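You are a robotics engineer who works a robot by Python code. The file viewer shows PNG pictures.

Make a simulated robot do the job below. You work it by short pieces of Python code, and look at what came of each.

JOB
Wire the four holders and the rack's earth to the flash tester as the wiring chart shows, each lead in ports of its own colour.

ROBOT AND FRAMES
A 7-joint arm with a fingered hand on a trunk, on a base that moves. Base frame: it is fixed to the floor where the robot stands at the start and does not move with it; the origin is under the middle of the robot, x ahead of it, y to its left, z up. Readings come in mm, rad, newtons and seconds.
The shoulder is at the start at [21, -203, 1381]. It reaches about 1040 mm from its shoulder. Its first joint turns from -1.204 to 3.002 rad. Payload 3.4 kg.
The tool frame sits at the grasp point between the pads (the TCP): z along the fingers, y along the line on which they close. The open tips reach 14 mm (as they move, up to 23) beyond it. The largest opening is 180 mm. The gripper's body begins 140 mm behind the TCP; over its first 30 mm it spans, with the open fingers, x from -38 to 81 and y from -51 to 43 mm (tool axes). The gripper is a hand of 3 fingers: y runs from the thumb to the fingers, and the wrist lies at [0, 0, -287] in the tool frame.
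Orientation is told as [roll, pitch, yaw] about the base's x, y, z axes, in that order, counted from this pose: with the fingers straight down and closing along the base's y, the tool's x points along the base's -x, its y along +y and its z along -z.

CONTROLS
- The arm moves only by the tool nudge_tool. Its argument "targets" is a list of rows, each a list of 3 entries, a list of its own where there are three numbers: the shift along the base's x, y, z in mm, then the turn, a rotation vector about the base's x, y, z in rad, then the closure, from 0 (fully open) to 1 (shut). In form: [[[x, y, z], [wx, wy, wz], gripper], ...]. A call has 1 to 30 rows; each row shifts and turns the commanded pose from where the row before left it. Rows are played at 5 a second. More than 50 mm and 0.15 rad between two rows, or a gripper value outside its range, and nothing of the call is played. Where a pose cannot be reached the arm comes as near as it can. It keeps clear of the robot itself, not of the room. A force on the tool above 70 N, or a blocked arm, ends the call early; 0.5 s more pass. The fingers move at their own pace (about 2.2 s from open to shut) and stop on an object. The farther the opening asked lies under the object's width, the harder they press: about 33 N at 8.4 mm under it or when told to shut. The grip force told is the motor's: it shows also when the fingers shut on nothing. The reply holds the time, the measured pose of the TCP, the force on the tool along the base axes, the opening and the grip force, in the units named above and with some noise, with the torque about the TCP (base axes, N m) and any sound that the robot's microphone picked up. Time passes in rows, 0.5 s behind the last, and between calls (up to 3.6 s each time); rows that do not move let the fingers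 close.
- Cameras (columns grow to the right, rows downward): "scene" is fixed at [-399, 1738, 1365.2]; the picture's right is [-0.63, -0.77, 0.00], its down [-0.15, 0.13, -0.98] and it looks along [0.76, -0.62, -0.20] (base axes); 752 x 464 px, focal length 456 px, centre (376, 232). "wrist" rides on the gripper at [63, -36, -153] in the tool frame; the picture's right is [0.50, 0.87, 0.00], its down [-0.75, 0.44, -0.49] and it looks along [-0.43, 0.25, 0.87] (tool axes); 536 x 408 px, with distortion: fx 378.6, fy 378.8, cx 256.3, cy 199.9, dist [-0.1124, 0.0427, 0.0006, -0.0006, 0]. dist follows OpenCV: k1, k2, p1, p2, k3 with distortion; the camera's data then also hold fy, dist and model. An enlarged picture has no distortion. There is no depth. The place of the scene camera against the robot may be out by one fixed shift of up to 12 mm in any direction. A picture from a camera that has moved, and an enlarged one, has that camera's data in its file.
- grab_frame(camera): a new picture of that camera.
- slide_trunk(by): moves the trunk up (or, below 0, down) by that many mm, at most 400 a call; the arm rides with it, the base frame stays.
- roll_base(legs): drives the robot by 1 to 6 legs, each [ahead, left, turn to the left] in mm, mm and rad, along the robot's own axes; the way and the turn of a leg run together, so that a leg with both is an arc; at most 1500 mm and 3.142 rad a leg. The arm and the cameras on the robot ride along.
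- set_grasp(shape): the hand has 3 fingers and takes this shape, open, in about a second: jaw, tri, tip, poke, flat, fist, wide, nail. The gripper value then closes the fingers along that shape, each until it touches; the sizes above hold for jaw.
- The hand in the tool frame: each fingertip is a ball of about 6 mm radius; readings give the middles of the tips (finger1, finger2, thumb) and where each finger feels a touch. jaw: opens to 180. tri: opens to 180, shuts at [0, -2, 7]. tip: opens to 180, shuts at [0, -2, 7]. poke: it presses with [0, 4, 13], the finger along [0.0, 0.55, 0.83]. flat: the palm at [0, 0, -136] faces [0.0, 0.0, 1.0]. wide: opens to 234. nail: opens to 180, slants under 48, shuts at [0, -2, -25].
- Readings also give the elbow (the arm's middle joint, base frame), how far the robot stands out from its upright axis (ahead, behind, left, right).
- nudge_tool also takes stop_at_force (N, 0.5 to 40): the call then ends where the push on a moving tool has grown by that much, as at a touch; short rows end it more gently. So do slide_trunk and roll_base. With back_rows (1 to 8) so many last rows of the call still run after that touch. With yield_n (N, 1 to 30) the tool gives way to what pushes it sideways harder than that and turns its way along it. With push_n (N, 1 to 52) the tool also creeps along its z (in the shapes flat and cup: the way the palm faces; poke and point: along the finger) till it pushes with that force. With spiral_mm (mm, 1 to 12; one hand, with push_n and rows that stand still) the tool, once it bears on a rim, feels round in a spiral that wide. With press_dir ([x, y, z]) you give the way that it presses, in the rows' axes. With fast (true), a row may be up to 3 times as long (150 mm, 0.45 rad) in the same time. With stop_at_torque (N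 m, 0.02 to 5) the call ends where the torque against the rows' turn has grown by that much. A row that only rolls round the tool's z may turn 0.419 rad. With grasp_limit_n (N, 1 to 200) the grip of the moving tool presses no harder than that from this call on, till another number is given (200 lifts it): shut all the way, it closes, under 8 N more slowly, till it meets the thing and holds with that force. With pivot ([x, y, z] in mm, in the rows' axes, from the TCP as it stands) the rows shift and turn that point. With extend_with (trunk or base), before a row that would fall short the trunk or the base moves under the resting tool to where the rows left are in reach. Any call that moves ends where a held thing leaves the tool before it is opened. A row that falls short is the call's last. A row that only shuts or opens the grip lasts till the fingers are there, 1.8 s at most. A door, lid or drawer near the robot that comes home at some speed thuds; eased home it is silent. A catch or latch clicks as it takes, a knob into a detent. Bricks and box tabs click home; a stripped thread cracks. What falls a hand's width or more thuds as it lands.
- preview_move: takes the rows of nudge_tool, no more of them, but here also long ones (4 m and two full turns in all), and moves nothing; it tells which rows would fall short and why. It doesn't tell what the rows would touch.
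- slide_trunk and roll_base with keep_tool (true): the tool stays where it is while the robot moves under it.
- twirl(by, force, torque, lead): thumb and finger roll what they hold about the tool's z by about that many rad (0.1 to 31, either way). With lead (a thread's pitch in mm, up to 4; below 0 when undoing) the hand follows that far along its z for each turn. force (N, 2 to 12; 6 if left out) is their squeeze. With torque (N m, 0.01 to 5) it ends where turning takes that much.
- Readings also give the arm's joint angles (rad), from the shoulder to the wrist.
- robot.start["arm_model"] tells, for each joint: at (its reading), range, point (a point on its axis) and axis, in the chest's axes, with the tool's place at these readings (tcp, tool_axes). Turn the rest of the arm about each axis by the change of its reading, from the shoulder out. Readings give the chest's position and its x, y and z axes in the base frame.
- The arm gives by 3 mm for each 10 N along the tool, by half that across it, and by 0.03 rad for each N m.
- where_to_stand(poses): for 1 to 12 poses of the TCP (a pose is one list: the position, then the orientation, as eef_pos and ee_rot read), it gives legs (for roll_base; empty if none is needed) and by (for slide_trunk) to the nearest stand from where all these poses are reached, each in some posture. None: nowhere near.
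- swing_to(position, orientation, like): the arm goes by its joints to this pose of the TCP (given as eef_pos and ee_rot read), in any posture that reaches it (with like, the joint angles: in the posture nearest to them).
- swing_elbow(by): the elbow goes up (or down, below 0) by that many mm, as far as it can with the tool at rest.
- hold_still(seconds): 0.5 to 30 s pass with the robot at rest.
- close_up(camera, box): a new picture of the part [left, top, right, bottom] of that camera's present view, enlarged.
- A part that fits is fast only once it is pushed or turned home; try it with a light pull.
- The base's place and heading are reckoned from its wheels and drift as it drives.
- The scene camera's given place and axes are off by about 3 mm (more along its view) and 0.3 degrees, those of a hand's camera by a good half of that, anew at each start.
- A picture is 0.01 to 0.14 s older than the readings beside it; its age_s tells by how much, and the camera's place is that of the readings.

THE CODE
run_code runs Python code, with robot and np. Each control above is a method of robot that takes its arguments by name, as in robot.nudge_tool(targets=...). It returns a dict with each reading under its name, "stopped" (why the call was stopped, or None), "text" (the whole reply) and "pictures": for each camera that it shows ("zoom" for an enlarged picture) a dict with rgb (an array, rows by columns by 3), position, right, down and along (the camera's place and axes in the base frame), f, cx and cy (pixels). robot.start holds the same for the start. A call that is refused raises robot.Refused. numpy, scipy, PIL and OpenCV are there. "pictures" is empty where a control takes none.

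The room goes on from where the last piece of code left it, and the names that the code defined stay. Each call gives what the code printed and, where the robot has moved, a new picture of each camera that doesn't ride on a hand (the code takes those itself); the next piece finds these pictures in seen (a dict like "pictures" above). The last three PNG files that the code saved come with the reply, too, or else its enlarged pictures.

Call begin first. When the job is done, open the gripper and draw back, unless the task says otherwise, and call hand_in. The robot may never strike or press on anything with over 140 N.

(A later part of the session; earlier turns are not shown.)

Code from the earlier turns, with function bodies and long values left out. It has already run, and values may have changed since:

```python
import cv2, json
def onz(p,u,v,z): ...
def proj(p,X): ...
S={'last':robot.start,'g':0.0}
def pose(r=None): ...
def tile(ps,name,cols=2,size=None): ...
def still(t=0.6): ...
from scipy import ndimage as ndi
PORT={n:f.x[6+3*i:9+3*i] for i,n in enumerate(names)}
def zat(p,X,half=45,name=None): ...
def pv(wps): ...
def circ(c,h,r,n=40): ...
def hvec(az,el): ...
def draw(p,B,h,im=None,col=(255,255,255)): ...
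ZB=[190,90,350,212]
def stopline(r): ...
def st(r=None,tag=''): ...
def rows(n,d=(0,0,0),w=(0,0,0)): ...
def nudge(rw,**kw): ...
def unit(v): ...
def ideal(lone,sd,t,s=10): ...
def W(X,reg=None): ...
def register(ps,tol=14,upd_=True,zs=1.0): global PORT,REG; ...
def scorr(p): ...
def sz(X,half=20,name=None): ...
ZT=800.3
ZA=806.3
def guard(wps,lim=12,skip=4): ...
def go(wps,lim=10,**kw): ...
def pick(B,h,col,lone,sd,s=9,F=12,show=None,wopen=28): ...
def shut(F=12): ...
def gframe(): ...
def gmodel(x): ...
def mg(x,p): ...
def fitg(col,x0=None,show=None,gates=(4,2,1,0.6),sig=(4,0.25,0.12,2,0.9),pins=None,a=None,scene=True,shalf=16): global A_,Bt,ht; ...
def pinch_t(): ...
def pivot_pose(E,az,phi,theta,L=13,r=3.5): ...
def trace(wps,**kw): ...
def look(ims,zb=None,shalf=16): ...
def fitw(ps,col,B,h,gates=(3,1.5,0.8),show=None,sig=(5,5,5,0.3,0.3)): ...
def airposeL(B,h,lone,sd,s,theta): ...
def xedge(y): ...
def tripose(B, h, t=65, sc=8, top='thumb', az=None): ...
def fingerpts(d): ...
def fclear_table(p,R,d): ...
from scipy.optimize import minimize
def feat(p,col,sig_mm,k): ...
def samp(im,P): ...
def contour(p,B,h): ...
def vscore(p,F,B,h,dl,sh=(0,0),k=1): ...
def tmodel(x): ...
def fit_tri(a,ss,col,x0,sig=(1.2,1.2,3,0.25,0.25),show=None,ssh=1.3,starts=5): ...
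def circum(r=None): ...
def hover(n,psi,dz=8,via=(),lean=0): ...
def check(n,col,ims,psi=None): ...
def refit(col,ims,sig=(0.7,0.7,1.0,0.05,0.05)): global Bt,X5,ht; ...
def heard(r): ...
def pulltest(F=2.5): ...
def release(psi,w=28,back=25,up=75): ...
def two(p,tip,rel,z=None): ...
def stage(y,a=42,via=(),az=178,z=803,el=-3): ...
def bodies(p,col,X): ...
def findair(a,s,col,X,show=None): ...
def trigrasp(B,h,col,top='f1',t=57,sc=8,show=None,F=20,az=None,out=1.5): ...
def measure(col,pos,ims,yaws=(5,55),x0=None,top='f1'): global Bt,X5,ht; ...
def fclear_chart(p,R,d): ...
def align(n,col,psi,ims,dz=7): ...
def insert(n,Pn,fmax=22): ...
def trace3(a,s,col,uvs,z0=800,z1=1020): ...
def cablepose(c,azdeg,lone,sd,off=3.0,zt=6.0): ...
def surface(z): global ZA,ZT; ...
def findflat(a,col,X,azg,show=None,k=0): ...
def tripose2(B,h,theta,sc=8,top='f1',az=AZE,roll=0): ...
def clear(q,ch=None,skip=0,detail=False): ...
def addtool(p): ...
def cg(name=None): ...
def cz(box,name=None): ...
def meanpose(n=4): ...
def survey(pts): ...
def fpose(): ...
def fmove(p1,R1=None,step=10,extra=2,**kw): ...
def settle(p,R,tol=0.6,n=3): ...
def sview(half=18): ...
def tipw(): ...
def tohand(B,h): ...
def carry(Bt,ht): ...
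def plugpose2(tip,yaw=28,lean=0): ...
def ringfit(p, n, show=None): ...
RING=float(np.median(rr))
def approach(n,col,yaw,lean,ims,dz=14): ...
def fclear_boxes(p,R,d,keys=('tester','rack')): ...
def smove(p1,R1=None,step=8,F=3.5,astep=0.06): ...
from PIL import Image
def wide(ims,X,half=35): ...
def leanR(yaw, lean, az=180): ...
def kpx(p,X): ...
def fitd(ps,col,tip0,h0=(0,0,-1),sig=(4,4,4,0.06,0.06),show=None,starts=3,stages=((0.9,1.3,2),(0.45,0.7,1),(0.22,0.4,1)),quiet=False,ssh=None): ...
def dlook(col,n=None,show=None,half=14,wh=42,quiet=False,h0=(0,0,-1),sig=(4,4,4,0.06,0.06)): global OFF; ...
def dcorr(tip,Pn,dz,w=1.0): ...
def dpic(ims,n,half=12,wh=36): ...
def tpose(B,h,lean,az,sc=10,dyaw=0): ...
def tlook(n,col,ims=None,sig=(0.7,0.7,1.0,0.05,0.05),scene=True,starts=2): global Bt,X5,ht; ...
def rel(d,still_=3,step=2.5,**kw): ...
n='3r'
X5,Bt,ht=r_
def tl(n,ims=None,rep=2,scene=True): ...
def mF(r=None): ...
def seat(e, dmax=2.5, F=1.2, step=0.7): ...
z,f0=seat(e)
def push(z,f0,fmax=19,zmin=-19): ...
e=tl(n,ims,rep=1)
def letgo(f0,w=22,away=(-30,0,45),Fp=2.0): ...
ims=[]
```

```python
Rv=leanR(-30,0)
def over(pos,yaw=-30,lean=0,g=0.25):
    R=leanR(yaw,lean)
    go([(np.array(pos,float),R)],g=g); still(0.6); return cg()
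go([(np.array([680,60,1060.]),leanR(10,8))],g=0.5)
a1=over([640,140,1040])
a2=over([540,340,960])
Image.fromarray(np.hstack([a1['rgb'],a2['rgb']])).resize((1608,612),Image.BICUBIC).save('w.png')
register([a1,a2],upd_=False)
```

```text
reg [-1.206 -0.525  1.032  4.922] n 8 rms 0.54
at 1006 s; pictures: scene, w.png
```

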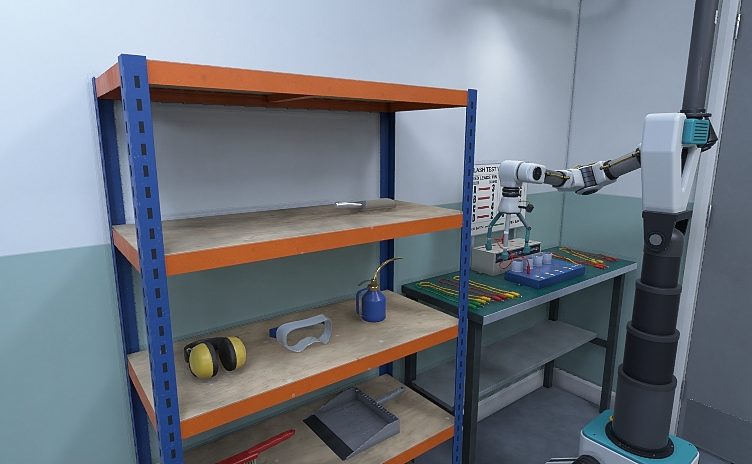

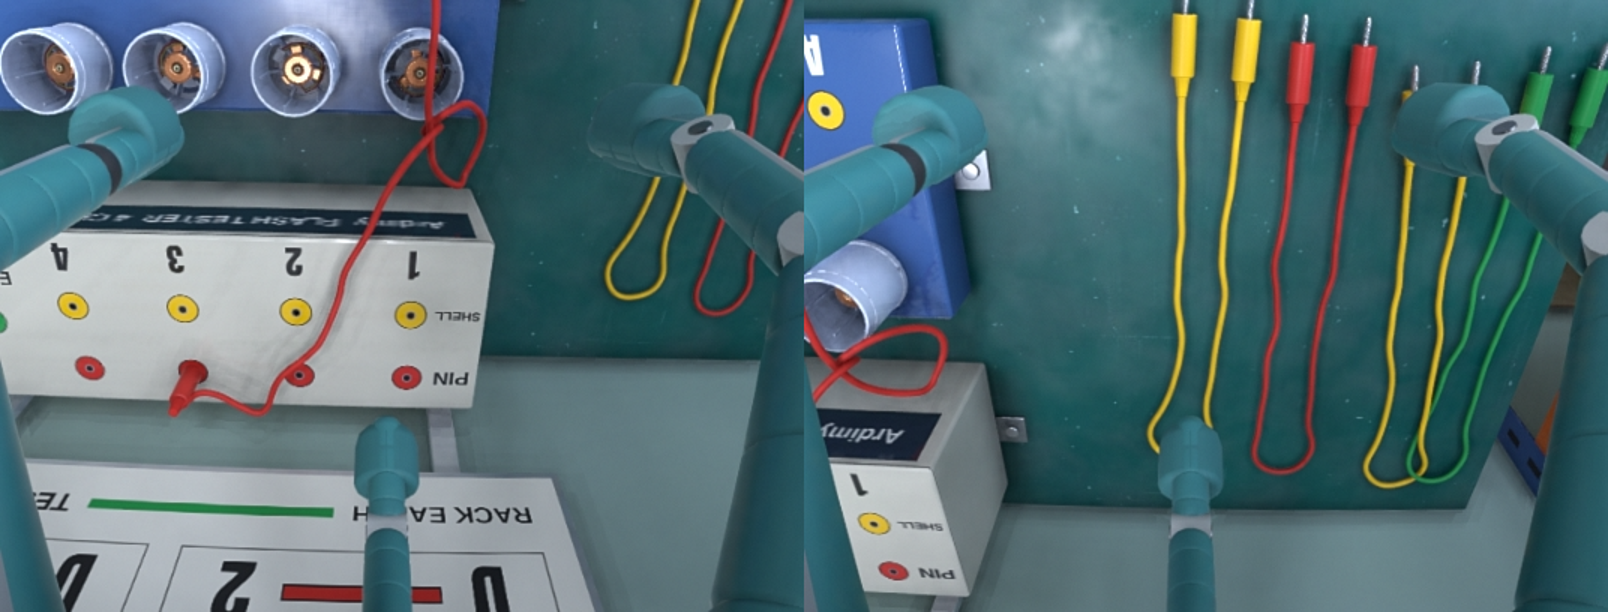

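```python
ims=[]
X=onz(a2,(1183-804)/1.5,45/1.5,ZA); print(X)
go([(X+[5,0,90],leanR(0,0))],g=1-60/180); still(0.5)
a0=cg(); a=zat(a0,X,70)
B,h=findflat(a,'y',X,178,ims)[:2]
print(B,h)
r=pick(B,h,'y','thumb',1,s=14,show=ims)
print(r)
tile(ims,'w.png',cols=3)
```

```text
[493.074 338.737 806.3  ]
fit B [506.8   339.585 806.3  ] az 177.4 el -0.0 [(284, 0.04)]
[506.8   339.585 806.3  ] [-0.999  0.045 -0.   ]
fit B [507.861 340.374 806.3  ] az 177.4 el -0.0 [(212, 0.05)]
fit B [509.141 339.52  806.301] az 177.4 el -0.0 [(316, 0.07)]
pressed [494.9, 346.3, 815.1] mF [-0.18, -0.1, 2.07] w 29.1 gf 0.0 tips [[17.3, 10.3, 7.4], [-17.2, 9.3, 7.0], [-0.2, -20.0, 6.8]] touch [[17.7, 9.9, 13.7], [-16.9, 10.6, 14.3], [-0.5, -22.0, 14.1]] []
fit B [508.617 339.296 806.301] az 177.4 el -0.0 [(337, 0.06)]
pinch pt in hand [-0.478 -4.97   8.327]
(array([508.617, 339.296, 806.301]), array([-0.999,  0.046, -0.   ]))
at 1016 s; pictures: scene, w.png
```

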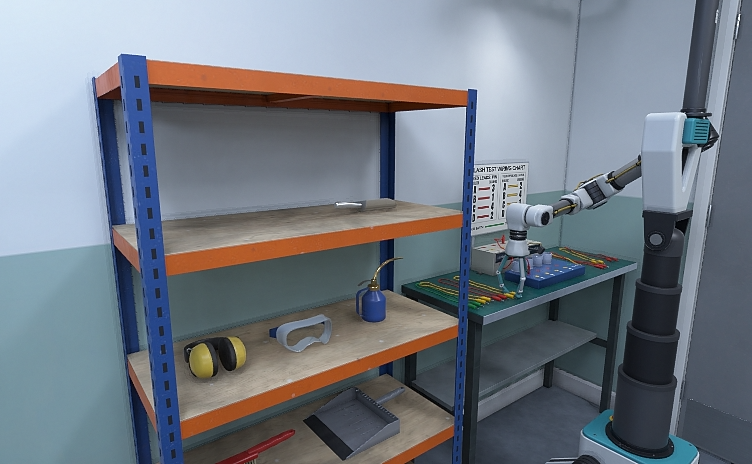

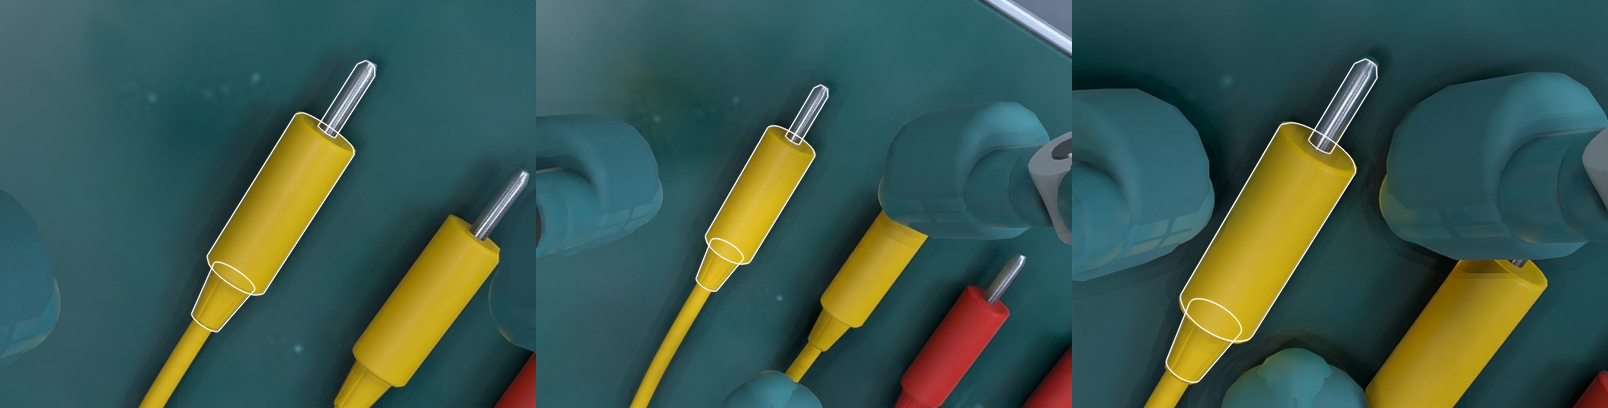

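```python
ims=[]
B,h=r
shut(10)
Bt,ht=tohand(B,h); print(Bt,ht)
p0,Ra=pose(); smove(p0+[0,0,14],Ra,step=5)
ims.append(cz(ZB)['rgb'])
a,s=stage(300,a=42)
B,h=findair(a,s,'y',[400,300,765],ims)
print('from edge',xedge(B[1])-B[0])
tile(ims,'w.png',cols=3)
```

```text
shut [493.9, 344.1, 813.9] mF [-0.54, 0.43, 2.47] w 14.9 gf 10.2 tips [[6.3, 7.1, 4.8], [-4.5, 7.3, 5.0], [0.3, -12.1, 5.5]] touch [[4.2, 4.3, 5.3], [-3.4, 4.5, 5.8], [-0.6, -8.9, 6.5]] []
[-13.714  -5.202   6.796] [ 1. -0. -0.]
 [374.9, 306.4, 808.5] mF [-0.38, 0.14, -0.1] w 14.9 gf 10.2 tips [[6.3, 7.1, 4.8], [-4.5, 7.3, 5.0], [0.3, -12.1, 5.5]] touch [[3.2, 3.8, 6.1], [-3.3, 3.8, 5.8], [0.0, -8.8, 7.4]] []
blob [398.54  307.031 760.69 ] [1.2212834680001923, 1.2212834680000728] [-0.487  0.103 -0.867]
fitw B [406.53  305.231 772.592] az 167.7 el -60.4 [(95, 0.13), (241, 0.05)]
from edge 26.59840672516424
at 1030 s; pictures: scene, w.png
```

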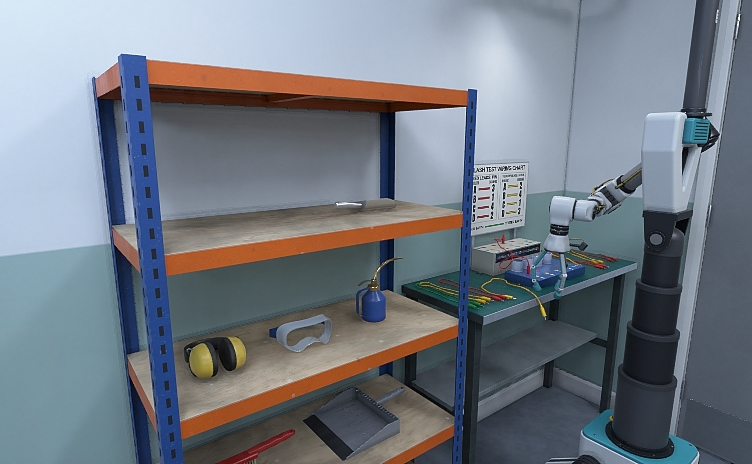

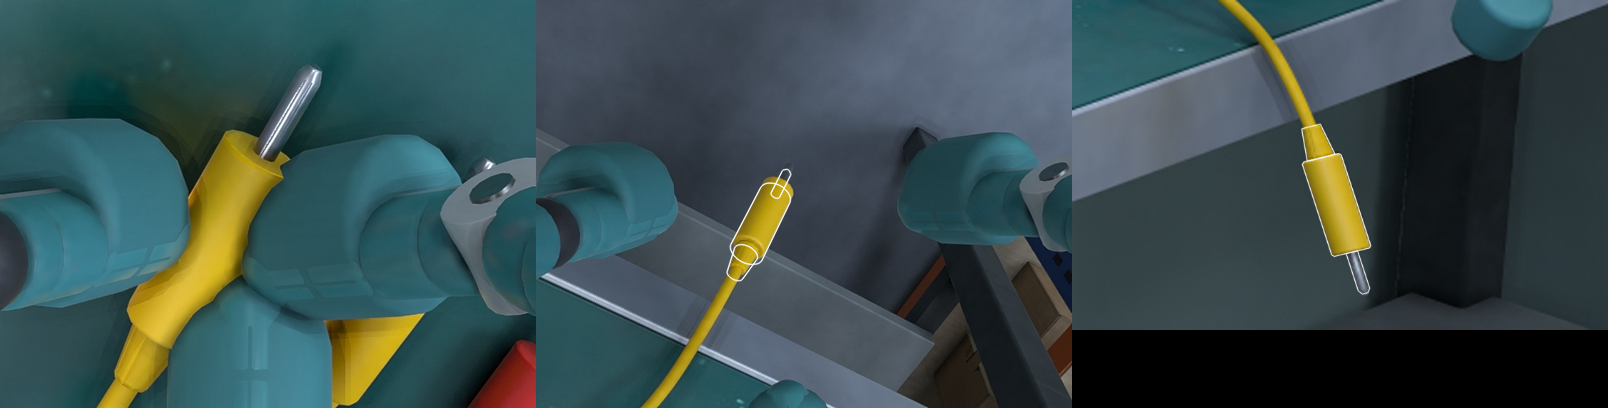

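```python
def tgrab(B,h,col,ims,sc=10.5,w=28,az=178,lean=None,scene=True):
    u=hvec(np.radians(az),0)
    if lean is None:
        for lean in range(0,40,2):
            pg,Rg=tpose(B,h,lean,az,sc)
            if fclear_table(pg,Rg,w/2)>=6: break
    pg,Rg=tpose(B,h,lean,az,sc)
    t=90-np.degrees(np.arccos(Rg[:,2]@h))
    print('lean',lean,'t %.0f'%t,'clear %.1f'%fclear_table(pg,Rg,w/2))
    if t<52: raise RuntimeError('t too small')
    off=u*(10+0.5*lean)+np.array([0,0,max(0,26-0.7*lean)])
    go([(pg+off+u*15+[0,0,max(45,835-pg[2]-off[2])],Rg)],g=1-(w+6)/180,step=25)
    S['g']=1-w/180
    smove(pg+off+u*10*(lean>12),Rg,step=10,F=3)
    for k in range(2):
        nudge(rows(3))
        a0=cg(); a=zat(a0,B+10*h,70); ps=[a]+([sz(B+12*h,18)] if scene else [])
        B,h=fitd(ps,col,B+43*h,h0=h,sig=(3,3,3,0.08,0.08),show=ims if k else None,starts=2,quiet=True)
        pg,Rg=tpose(B,h,lean,az,sc)
        gp=a['tR'].T@(B+sc*h-a['tp'])
        if k==0: smove(pg,Rg,step=5,F=2.5)
    d=gp-[0,0,6.5]; print('grip pt off',d.round(1),'h',h.round(2),S['last']['stopped'])
    if np.linalg.norm(d)>6 or S['last']['stopped']: raise RuntimeError('off')
    if np.linalg.norm(d)>1.6: rel(a['tR']@d,still_=2)
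    S['g']=1.0
    nudge(rows(7),grasp_limit_n=8)
    nudge(rows(3),grasp_limit_n=12); st(tag='12N')
    p0,Ra=pose()
    smove(p0+u*(6+0.7*lean)+[0,0,30],Rg,step=6,F=2.5)
    look(ims)
    return lean
ims=[]
ln=tgrab(B,h,'y',ims)
tile(ims,'w.png',cols=2)
```

```text
lean 6 t 55 clear 6.5
grip pt off [-1.4 -0.6  0.5] h [-0.47  0.09 -0.88] None
12N [400.7, 306.9, 770.6] mF [0.01, -0.29, -0.33] w 10.8 gf 11.5 tips [[9.2, 4.9, 5.4], [-8.9, 4.9, 6.0], [-0.6, -9.9, 5.9]] touch [[4.4, 3.1, 7.4], [-6.5, 3.3, 6.5], [-1.7, -5.5, 6.3]] []
at 1042 s; pictures: scene, w.png
```

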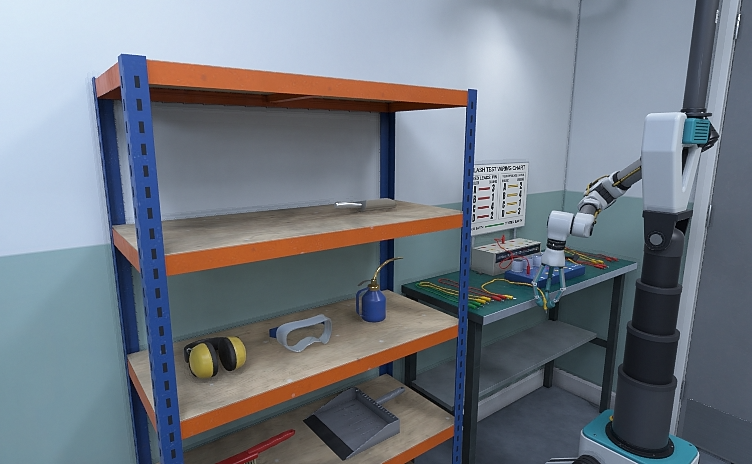

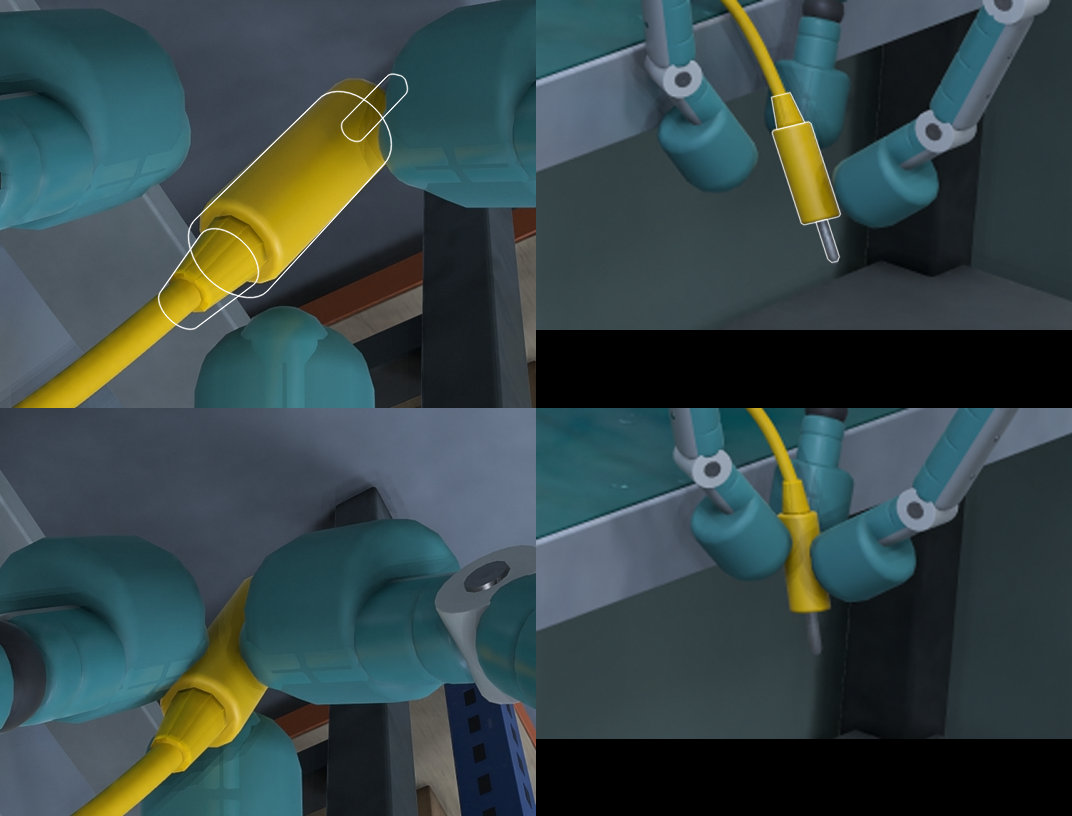

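```python
def tmeasure(col,pos,ims,lean=14,x0=None,via=()):
    global X5,Bt,ht
    Rv=leanR(28,lean,180); p0,Ra=pose()
    wps=[(np.array([min(p0[0],405),p0[1],max(p0[2],860)]),Rv)]+[(np.array(v,float),Rv) for v in via]+[(np.array(pos,float),Rv)]
    t=pv(wps); g=guard(wps)
    if 'short' in t or g[0]<8: raise RuntimeError((t,g))
    for w_ in wps:
        smove(*w_,step=12,F=2.5)
        if S['last']['stopped']: raise RuntimeError('stopped')
    still(0.6)
    x0=np.r_[circum(),12,0.18,0.05] if x0 is None else x0
    tmp=[]
    X5,Bt,ht=fit_tri(cz(ZB),[sview()],col,x0,show=tmp,starts=5)
    ims.append(np.hstack([t_[:400] for t_ in tmp]))
def thover(n,dz=10,yaw=28,lean=None,via=(),mind=9):
    if lean is None:
        lean=0
        if n[0] in '1234T':
            for lean in range(0,14):
                p1,R1=plugpose2(PORT[n]+[0,0,-13],yaw,lean)
                if fclear_chart(p1+[0.5*lean,0,0],R1,11)>=mind-2 and fclear_chart(p1,R1,11)>=mind: break
    p1,R1=plugpose2(PORT[n]+[0,0,dz],yaw,lean)
    wps=[(np.array(v,float),R1) for v in via]+[(p1+[-18 if n[0] in '1234T' else 0,0,32],R1),(p1,R1)]
    t=pv(wps); g=guard(wps); print('lean',lean,g,fclear_boxes(p1-[0,0,dz+16],R1,11))
    if 'short' in t or g[0]<-3: raise RuntimeError((t,g))
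    for i,w_ in enumerate(wps):
        smove(*w_,step=12 if i<len(wps)-1 else 5,F=2.2)
        if S['last']['stopped']: raise RuntimeError('stopped')
    nudge(rows(3))
ims=[]
tmeasure('y',[470,255,905],ims)
n='Ay'
thover(n,dz=12)
e=tl(n,ims)
tile(ims,'w.png',cols=1)
```

```text
tri c [-1.291  1.063] s 10.1 h [0.268 0.216 0.939] t 69.9 tip [ 7.513  8.182 37.375] shifts [-1.107 -0.759] score 58
lean 0 (134.53929418042364, 'holders', array([514., 164., 889.])) {'tester': 157.5, 'rack': 5.7, 'holders': 58.0}
  err [[1.56, 0.58, 13.25], [1.55, 0.59, 13.26]] h [ 0.004  0.004 -1.   ] ring 44 [-1.1 -0.5  0. ] mF [0.06, -0.02, -0.37]
at 1060 s; pictures: scene, w.png
```

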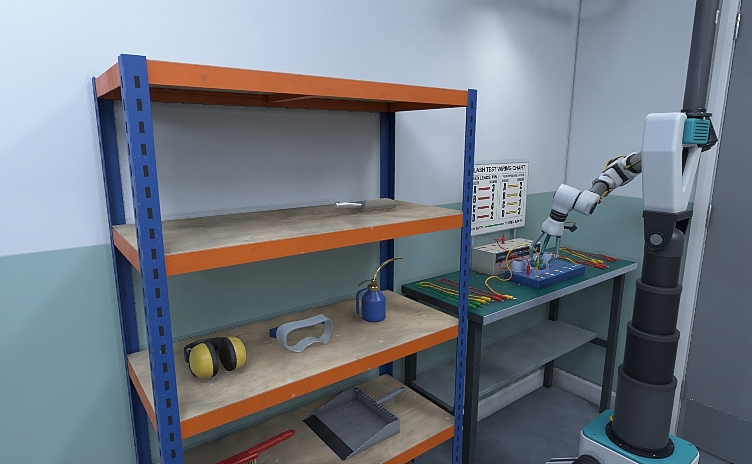

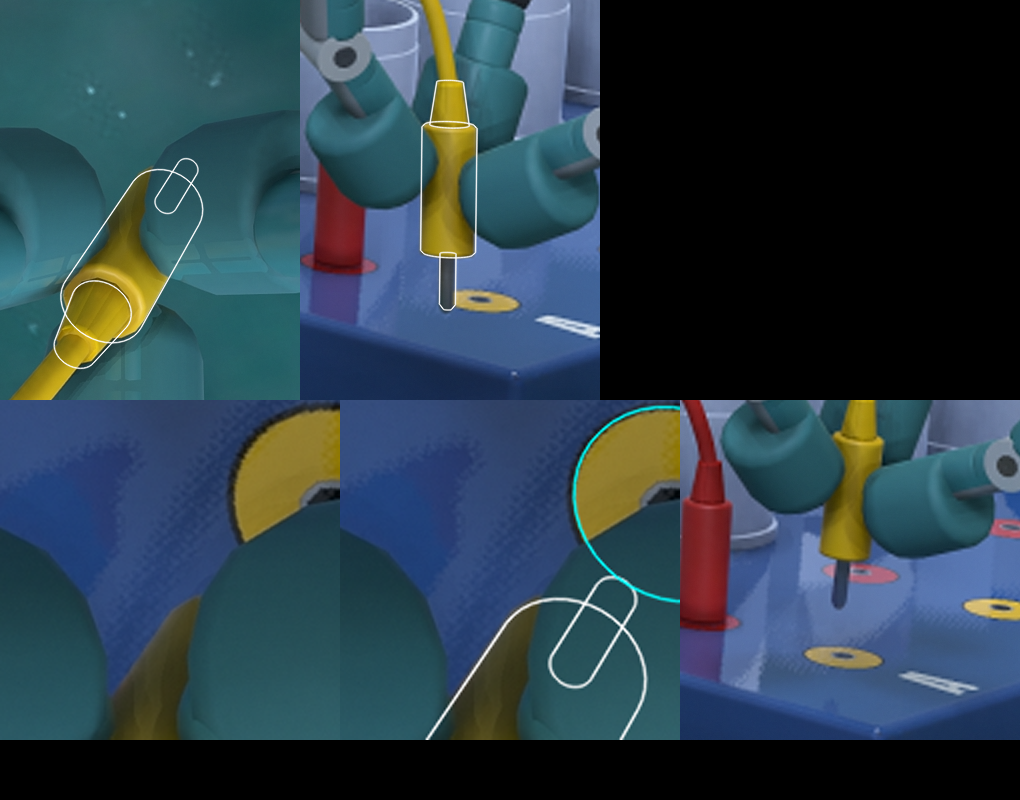

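```python
def ringscene(s,n,rng=4.0):
    P=PORT[n]; k=kpx(s,P); x=np.asarray(s['rgb']).astype(np.float32)
    R_,G_,B_=x[...,0],x[...,1],x[...,2]; sm=R_+G_+B_+20
    F={'r':(R_-G_)/sm,'y':(np.minimum(R_,G_)-B_)/sm,'g':(G_-np.maximum(R_,B_*0.9))/sm}[n[1]]
    F=cv2.GaussianBlur(F,(0,0),0.7)
    t=np.linspace(0,2*np.pi,72,endpoint=False); C=np.c_[np.cos(t),np.sin(t),0*t]
    Ui=np.vstack([proj(s,P+C*r) for r in (6.6,7.9)]); Uo=np.vstack([proj(s,P+C*r) for r in (11.1,9.8)])
    sp=lambda U: ndi.map_coordinates(F,[U[:,1],U[:,0]],order=1,mode='nearest')
    def f(d): return -np.mean(np.tanh((sp(Ui+d)-sp(Uo+d))/0.12))
    g=np.arange(-rng*k,rng*k,1.0)
    best=min(((f(np.array([u,v])),u,v) for u in g[::2] for v in g),key=lambda t:t[0])
    r=minimize(f,best[1:],method='Nelder-Mead',options=dict(xatol=0.05,fatol=1e-4,initial_simplex=np.array(best[1:])+np.array([[0,0],[1,0],[0,0.7]])))
    return P+(r.x[0]*np.array(s['right'])+r.x[1]*np.array(s['down']))/k, -r.fun
def tfit(n,col,ims=None,sig=(0.5,0.5,0.7,0.04,0.04,1.0),ww=1.0,upd_=True):
    global X5,Bt,ht
    a=cz(ZB); s=sz(PORT[n]+[0,0,24],12)
    Pw,sw=ringfit(a,n); Ps,ss_=ringscene(s,n)
    dw=unit(Pw-np.array(a['position'])); sig=np.array(sig); x0=np.r_[X5,0]
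    def mod(z):
        x=x0+z*sig; b,h_=tmodel(x[:5]); B=a['tp']+a['tR']@b; h=a['tR']@h_
        return B,h,B-Pw+Ps+x[5]*dw,x
    z=np.zeros(6)
    for sm,dl,k in ((0.6,0.9,2),(0.35,0.55,1),(0.22,0.4,1)):
        Fa=feat(a,col,sm,kpx(a,a['tp'])); Fs=feat(s,col,sm,kpx(s,Ps))
        def f(z):
            B,h,Bs,x=mod(z); return -ww*vscore(a,Fa,B,h,dl,(0,0),k)*k-vscore(s,Fs,Bs,h,dl,(0,0),k)*k+0.5*z@z
        r=minimize(f,z,method='BFGS',options=dict(eps=0.03,maxiter=25,gtol=0.05)); z=r.x
    B,h,Bs,x=mod(z); e=Bs+43*h-Ps
    B0,h0,_,_=mod(0*z)
    print('  err',e.round(2),'(prior',(B0+43*h0-Pw).round(2),') h',h.round(3),'z',z.round(1),'ring %.0f %.2f'%(sw,ss_),(Pw-PORT[n]).round(1)[:2],(Ps-PORT[n]).round(1))
    if upd_: X5=x[:5]; Bt,ht=tmodel(X5)
    if ims is not None:
        def ov(p,B,P):
            im=draw(p,B,h); cv2.polylines(im,[np.round(proj(p,circ(P,np.array([0,0,1.]),RING))*16).astype(np.int32)],True,(0,255,255),1,cv2.LINE_AA,4); return im
        ims.append(np.hstack([a['rgb'][40:400,120:400],ov(a,B,Pw)[40:400,120:400],s['rgb'][40:400,276:476],ov(s,Bs,Ps)[40:400,276:476]]))
    return e
ims=[]
e=tfit(n,'y',ims,upd_=False)
nudge(rows(2))
e=tfit(n,'y',None,upd_=False)
tile(ims,'w.png',cols=1)
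```

```text
err [ 1.37  1.24 12.88] (prior [ 1.55  0.59 13.26] ) h [ 0.017  0.039 -0.999] z [ 1.4 -0.3 -0.7 -0.8  0.7 -0.3] ring 44 0.96 [-1.1 -0.5] [ 0.   0.1 -0.1]
  err [ 1.55  0.37 13.11] (prior [ 1.55  0.69 13.26] ) h [ 0.026  0.008 -1.   ] z [ 1.3 -0.1 -0.7 -0.6 -0.2 -0.6] ring 44 0.96 [-1.1 -0.6] [ 0.   0.1 -0.1]
at 1061 s; pictures: scene, w.png
```

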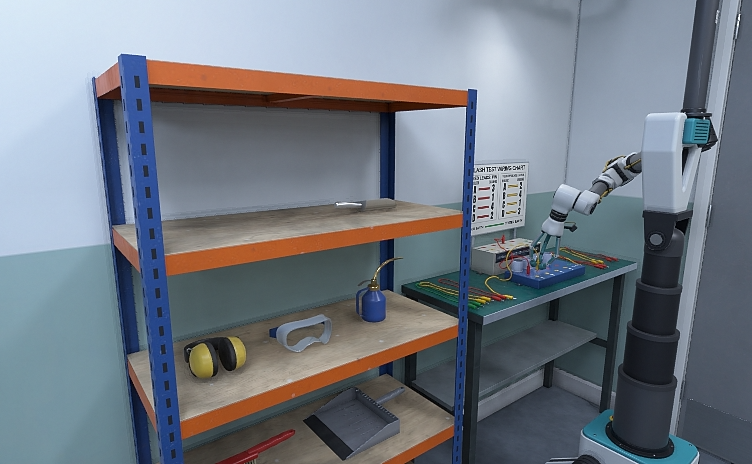

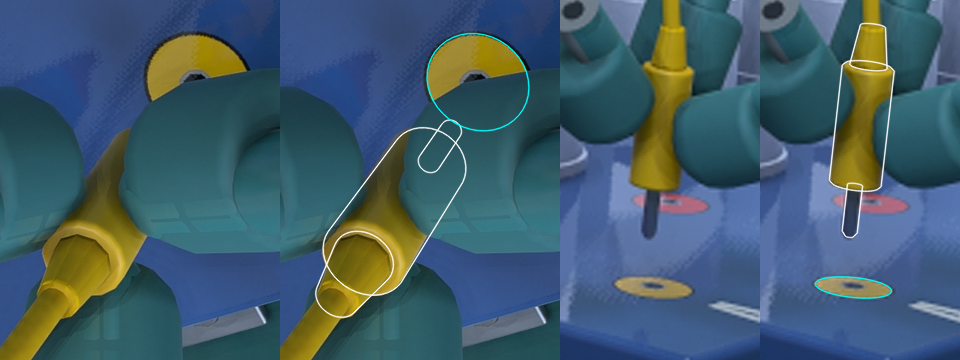

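```python
ims=[]
rel([-1.5,-0.75,3-13.0],still_=4)
e=tfit(n,'y',ims,upd_=False)
if np.hypot(*e[:2])<1.3:
    e[:2]*=0.6
    z,f0=seat(e)
    e2=tfit(n,'y',ims,upd_=False)
tile(ims,'w.png',cols=1)
```

```text
err [0.84 0.46 2.73] (prior [ 0.65 -0.01  3.46] ) h [ 0.011  0.032 -0.999] z [ 0.6 -0.6 -0.9 -0.5  0.5  0.1] ring 33 0.91 [-0.7  0.2] [-0.1 -0.1 -0.1]
  seat [(np.float64(1.0), np.float64(0.2)), (np.float64(0.3), np.float64(0.2)), (np.float64(-0.4), np.float64(0.3)), (np.float64(-1.1), np.float64(0.5)), (np.float64(-1.8), np.float64(0.2)), (np.float64(-2.5), np.float64(0.3)), (np.float64(-3.2), np.float64(2.4))]
  err [-0.89  1.08 -2.33] (prior [-0.25  0.63 -3.78] ) h [ 0.019  0.036 -0.999] z [ 1.7  0.3  1.5 -0.7  0.5 -0.7] ring 24 0.90 [-2.4 -0. ] [-0.   0.1 -0.2]
at 1074 s; pictures: scene, w.png
```

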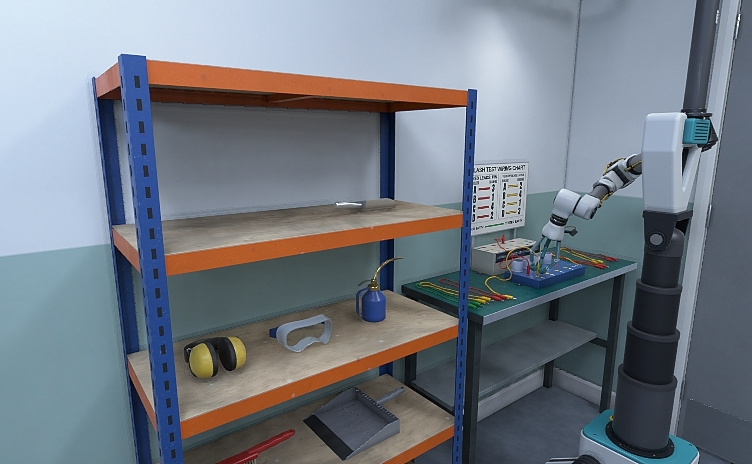

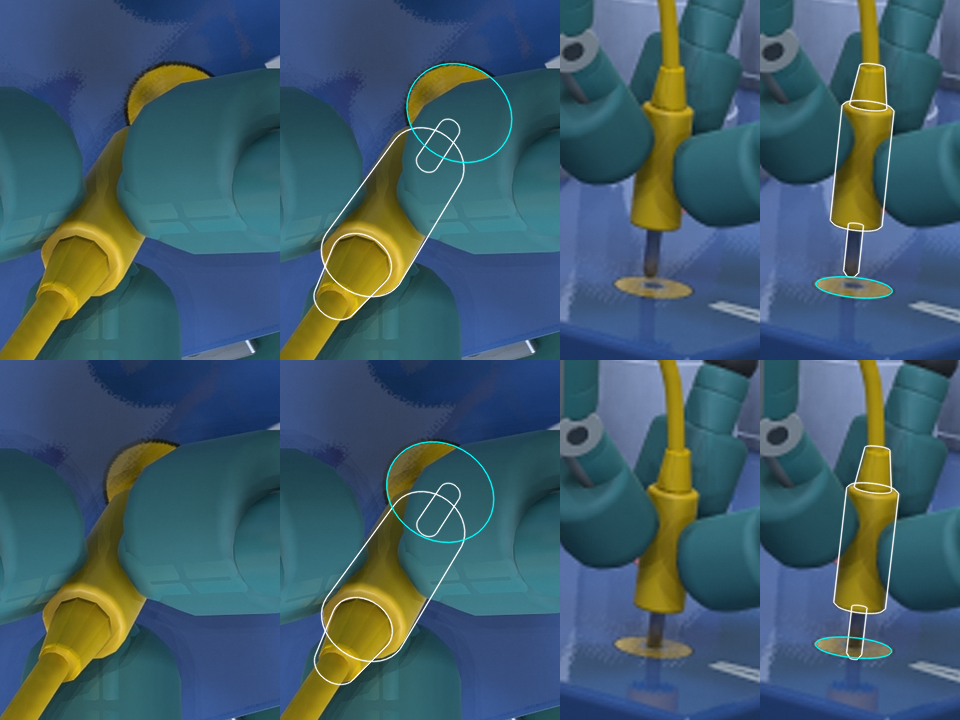

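```python
ims=[]
ok=push(z,f0,zmin=-21); st()
s=sz(PORT[n]+[0,0,24],12); ims.append(s['rgb'][40:400,200:560])
if ok:
    letgo(f0,away=(-25,10,50))
    a,s=wide(ims,[540,260,860],45)
tile(ims,'w.png',cols=3)
```

```text
push [(-4.0, [0.1, 0.8, 2.7]), (-4.8, [-0.5, 0.5, 3.7]), (-5.6, [0.0, 0.1, 3.9]), (-6.9, [-0.4, 0.5, 3.7]), (-8.2, [-0.4, 0.4, 4.6]), (-9.5, [-0.5, 0.5, 6.0]), (-10.8, [-0.5, 0.6, 7.1]), (-12.1, [-0.8, -0.2, 8.1]), (-13.4, [-1.2, -0.3, 10.1]), (-14.7, [-1.0, -0.4, 10.9]), (-16.0, [-1.1, 0.0, 11.6]), (-17.3, [-0.3, 0.2, 9.5])] SNAP ['heard: snap']
 [511.6, 163.9, 861.1] mF [-0.32, 0.04, 9.18] w 12.5 gf 11.7 tips [[8.3, 4.1, 6.1], [-9.2, 4.6, 6.3], [0.8, -9.4, 6.8]] touch [[5.0, 3.0, 7.4], [-5.5, 3.0, 5.6], [-1.4, -5.2, 5.0]] []
  pull [4.2, 3.4, 1.7, 1.5, -1.4, -4.0] HELD
 [476.4, 177.6, 944.2] mF [-0.22, 0.04, 0.18] w 21.9 gf 0.1 tips [[14.7, 8.4, 7.5], [-14.8, 8.7, 7.2], [0.1, -16.5, 6.5]] touch None []
at 1107 s; pictures: scene, w.png
```

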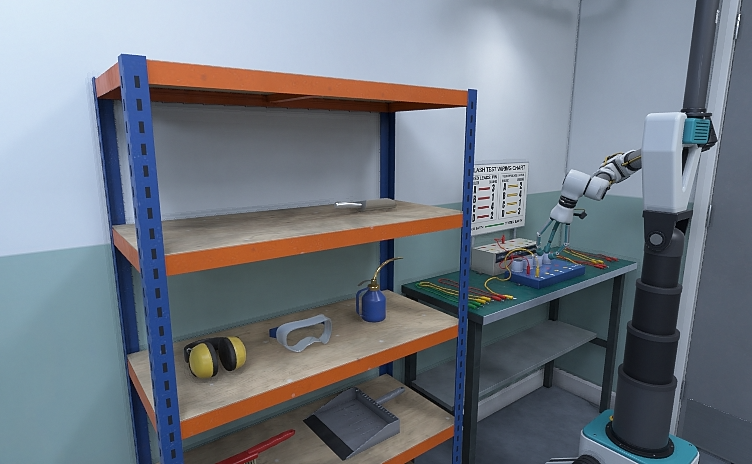

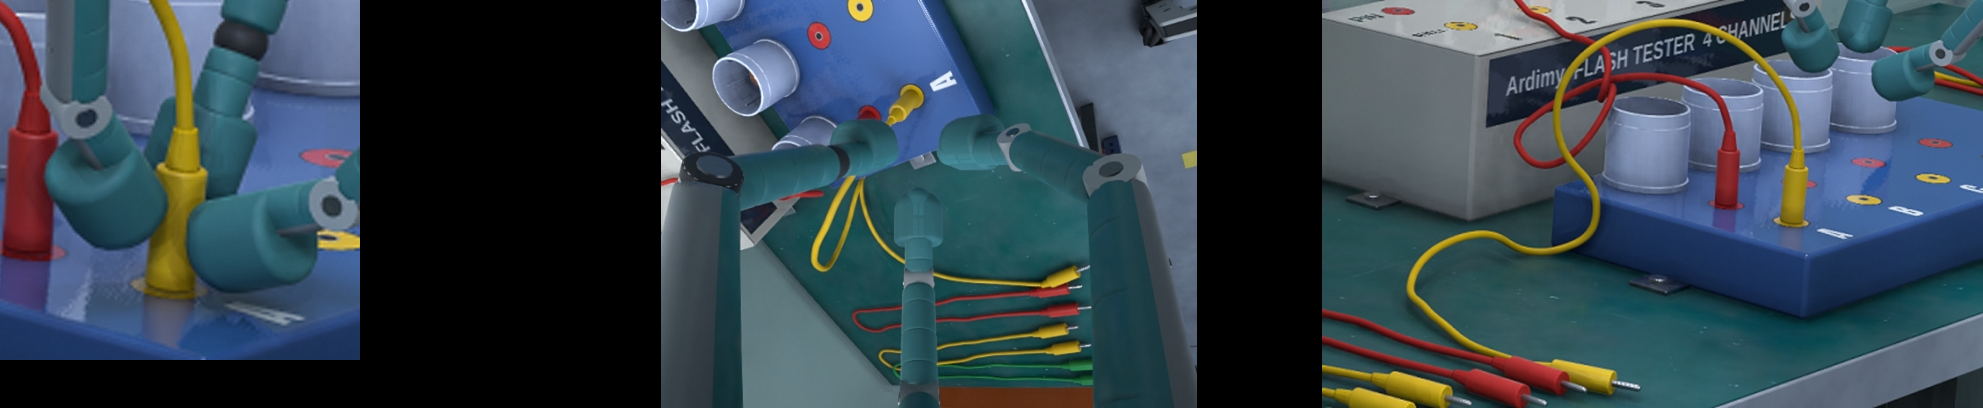

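```python
ims=[]
go([(np.array([470,300,940.]),leanR(10,0)),(np.array([485,385,895.]),leanR(-10,0))],g=1-70/180); still(0.5)
a0=cg(); a=zat(a0,[480,390,ZA],100)
B,h=findflat(a,'y',[470,385,ZA],200,ims)[:2]
ims.append(a0['rgb'])
tile(ims,'w.png',cols=2)
```

```text
fit B [505.09  391.216 806.3  ] az -164.7 el -0.0 [(180, 0.11)]
at 1110 s; pictures: scene, w.png
```

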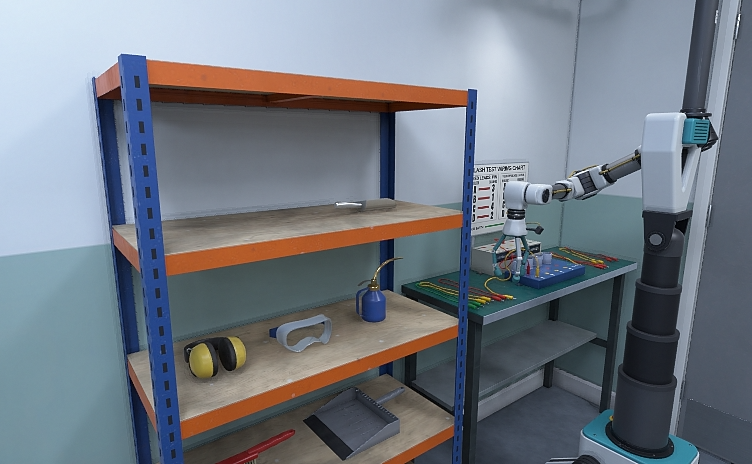

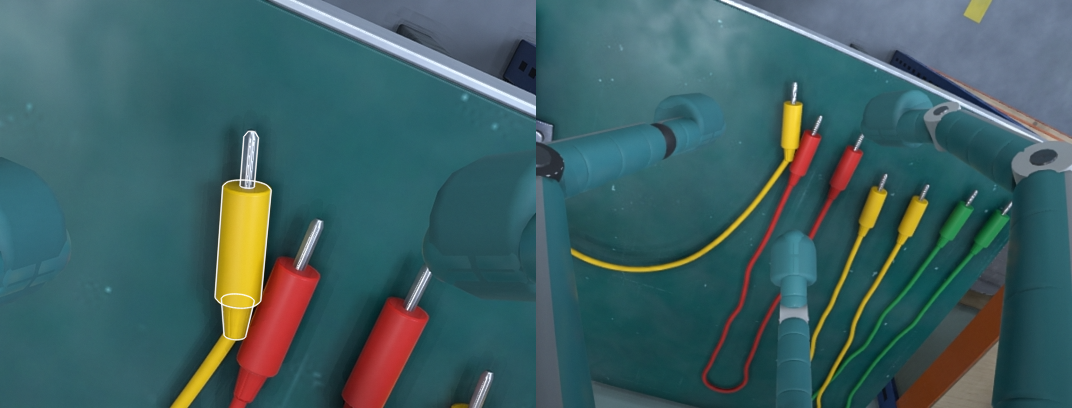

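```python
def topmap(p,x0,x1,y0,y1,z=None,k=2.0,stp=20):
    # metric top view: up = +x, left = +y
    z=ZT+3 if z is None else z
    xs=x1-np.arange(int((x1-x0)*k))/k; ys=y1-np.arange(int((y1-y0)*k))/k
    Xg,Yg=np.meshgrid(xs,ys,indexing='ij')
    U=proj(p,np.c_[Xg.ravel(),Yg.ravel(),np.full(Xg.size,z)]).reshape(*Xg.shape,2).astype(np.float32)
    im=cv2.remap(np.asarray(p['rgb']).astype(np.uint8),U[...,0],U[...,1],cv2.INTER_CUBIC)
    ov=im.copy()
    for x in range(int(np.ceil(x0/stp))*stp,int(x1),stp):
        r=int((x1-x)*k); cv2.line(ov,(0,r),(im.shape[1],r),(255,255,255),1)
    for y in range(int(np.ceil(y0/stp))*stp,int(y1),stp):
        c=int((y1-y)*k); cv2.line(ov,(c,0),(c,im.shape[0]),(255,255,255),1)
    im=cv2.addWeighted(im,0.85,ov,0.15,0)
    for x in range(int(np.ceil(x0/stp/2))*stp*2,int(x1),stp*2): cv2.putText(im,str(x),(2,int((x1-x)*k)+4),cv2.FONT_HERSHEY_SIMPLEX,0.4,(255,255,255),1,cv2.LINE_AA)
    for y in range(int(np.ceil(y0/stp/2))*stp*2,int(y1),stp*2): cv2.putText(im,str(y),(int((y1-y)*k)-12,im.shape[0]-4),cv2.FONT_HERSHEY_SIMPLEX,0.4,(255,255,255),1,cv2.LINE_AA)
    return im
Image.fromarray(topmap(a0,430,720,260,520)).save('w.png')
```

```text
at 1110 s; pictures: w.png
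```

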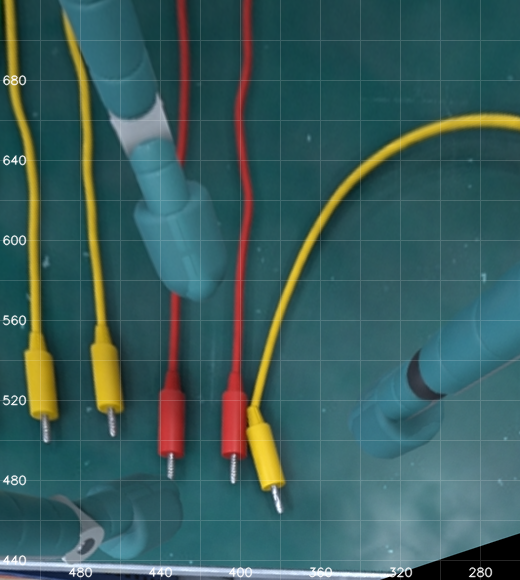

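```python
def sweep(pts,yaw=0,zs=None,gap=1.0,F=3.0,lean=0,up=60,zup=None):
    zs=ZT if zs is None else zs
    R=leanR(yaw,lean); z=zs+14.3+gap
    P=[np.array([p[0],p[1],z if len(p)<3 else p[2]],float) for p in pts]
    nudge(rows(1),grasp_limit_n=5)
    go([(np.r_[P[0][:2],zup or P[0][2]+up],R)],g=0.985,step=25); nudge(rows(4))
    smove(P[0]+[0,0,6],R,step=8,F=F)
    if S['last']['stopped']: raise RuntimeError('stopped on the way down')
    p,_=fpose(); rel(P[0]-p,still_=2,stop_at_force=2.0); st(tag='down')
    for a_,b_ in zip(P[:-1],P[1:]):
        r=rel(b_-a_,still_=1,step=4,stop_at_force=F)
        if r['stopped']: print('sweep stopped',stopline(r)); break
    st(tag='swept')
    rel([0,0,up],still_=1,step=6,stop_at_force=F)
ims=[]
sweep([(592,383),(572,335),(566,322)],yaw=0)
go([(np.array([520,350,895.]),leanR(-10,0))],g=1-70/180); still(0.5)
a0=cg()
Image.fromarray(topmap(a0,430,720,230,490)).save('w.png')
```

```text
down [594.1, 383.5, 815.5] mF [0.46, 0.46, 1.84] w 0.0 gf 4.7 tips [[5.9, 3.6, 7.0], [-3.7, 4.1, 7.3], [-0.1, -4.8, 7.0]] touch None ["stopped in row 6: the force on the tool changed by as much as was asked; the commanded pose now lies on the row's line, as far along as the tool got"]
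swept [568.0, 323.6, 815.2] mF None w 0.0 gf 4.7 tips [[5.9, 3.6, 7.0], [-3.7, 4.1, 7.3], [-0.1, -4.8, 7.0]] touch None []
at 1127 s; pictures: scene, w.png
```

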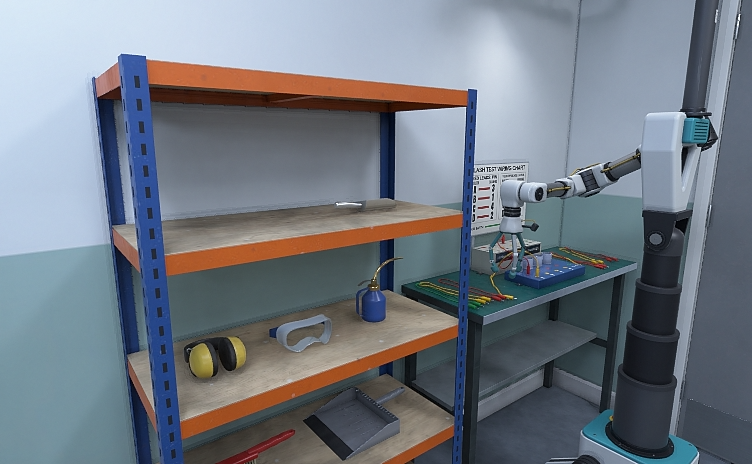

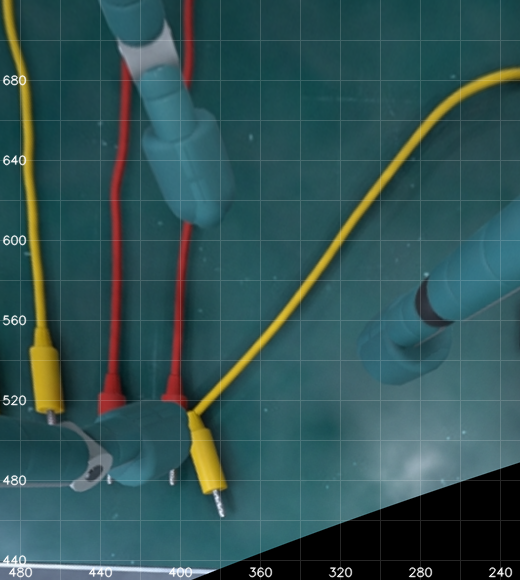

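```python
s=sz([590,320,815],30)
pts=[(545,362),(560,349),(580,334),(600,320),(620,307),(640,294)]
uvs=[tuple(proj(a0,np.array([x,y,ZT+3]))) for x,y in pts]
T3=trace3(a0,s,'y',uvs,z0=800,z1=870)
print(T3)
tile([s['rgb']],'w.png',cols=1)
```

```text
Traceback (most recent call last):
  File "code152", line 4, in <module>
    T3=trace3(a0,s,'y',uvs,z0=800,z1=870)
  File "code75", line 4, in trace3
    for u,v in uvs:
        ^^^
ValueError: not enough values to unpack (expected 2, got 1)
at 1127 s; pictures: 1356_zoom.png
```

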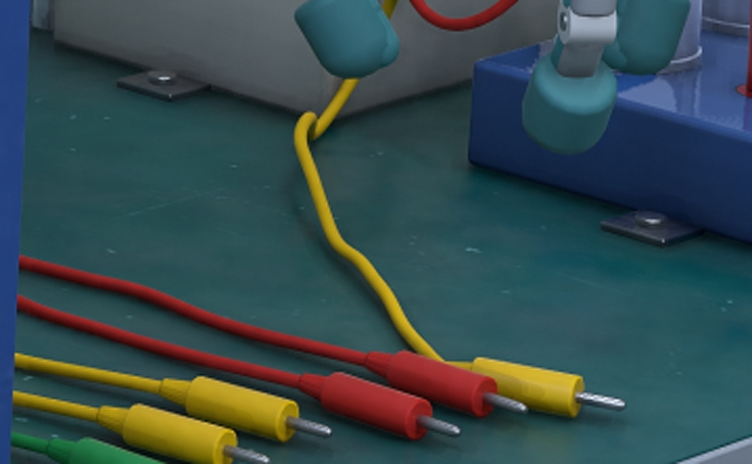

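```python
uvs=[tuple(proj(a0,np.array([x,y,ZT+3]))[0]) for x,y in pts]
T3=trace3(a0,s,'y',uvs,z0=800,z1=870)
print(T3)
```

```text
(np.int64(260), np.int64(152)) [[545.8, 362.9, 802.7]]
(np.int64(236), np.int64(164)) [[560.0, 350.1, 802.9]]
(np.int64(206), np.int64(182)) [[579.6, 334.1, 805.3]]
(np.int64(181), np.int64(199)) [[598.8, 320.6, 806.1]]
(np.int64(157), np.int64(214)) [[616.6, 306.8, 807.7]]
(np.int64(137), np.int64(226)) [[629.3, 295.1, 812.0]]
[[array([545.772, 362.949, 802.674])], [array([560.011, 350.13 , 802.856])], [array([579.611, 334.079, 805.282])], [array([598.836, 320.616, 806.136])], [array([616.577, 306.793, 807.706])], [array([629.254, 295.079, 812.04 ])]]
at 1127 s; pictures: none, as the robot has not moved
```

```python
def cpinch(c,az,lone='thumb',sd=1,zt=5.5,F=6,w=24,ims=None,up=55):
    pg,Rg=cablepose(np.array(c,float),az,lone,sd,off=4.0,zt=zt)
    go([(pg+[0,0,up],Rg)],g=1-w/180,step=25); nudge(rows(2))
    smove(pg+[0,0,8],Rg,step=8,F=2.5)
    p,_=fpose(); rel(pg-p,still_=2,stop_at_force=2.0)
    S['g']=1.0; nudge(rows(7),grasp_limit_n=F); st(tag='pinch')
    if ims is not None: look(ims)
    return Rg
def copen(w=26,up=45):
    S['g']=1-w/180; nudge(rows(5)); rel([0,0,up],step=7,still_=1,stop_at_force=2.5)
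ims=[]
Rg=cpinch([623,301,810],138,ims=ims)
p0,_=pose()
smove([636,252,p0[2]+4],Rg,step=5,F=3); st()
copen()
go([(np.array([540,345,895.]),leanR(-10,0))],g=1-70/180); still(0.5)
a0=cg()
ims.append(topmap(a0,450,700,230,490,k=1.6))
tile(ims,'w.png',cols=3)
```

```text
pinch [627.0, 302.7, 817.6] mF [-0.32, 0.43, 1.36] w 0.0 gf 5.6 tips [[5.8, 4.9, 8.9], [-5.1, 4.4, 7.6], [-0.4, -5.0, 7.8]] touch [[7.1, 3.0, 15.6], None, None] []
 [636.2, 253.5, 817.5] mF [-0.39, 0.18, -0.04] w 0.0 gf 6.0 tips [[5.8, 4.9, 8.9], [-5.1, 4.4, 7.6], [-0.4, -5.0, 7.8]] touch None []
at 1145 s; pictures: scene, w.png
```

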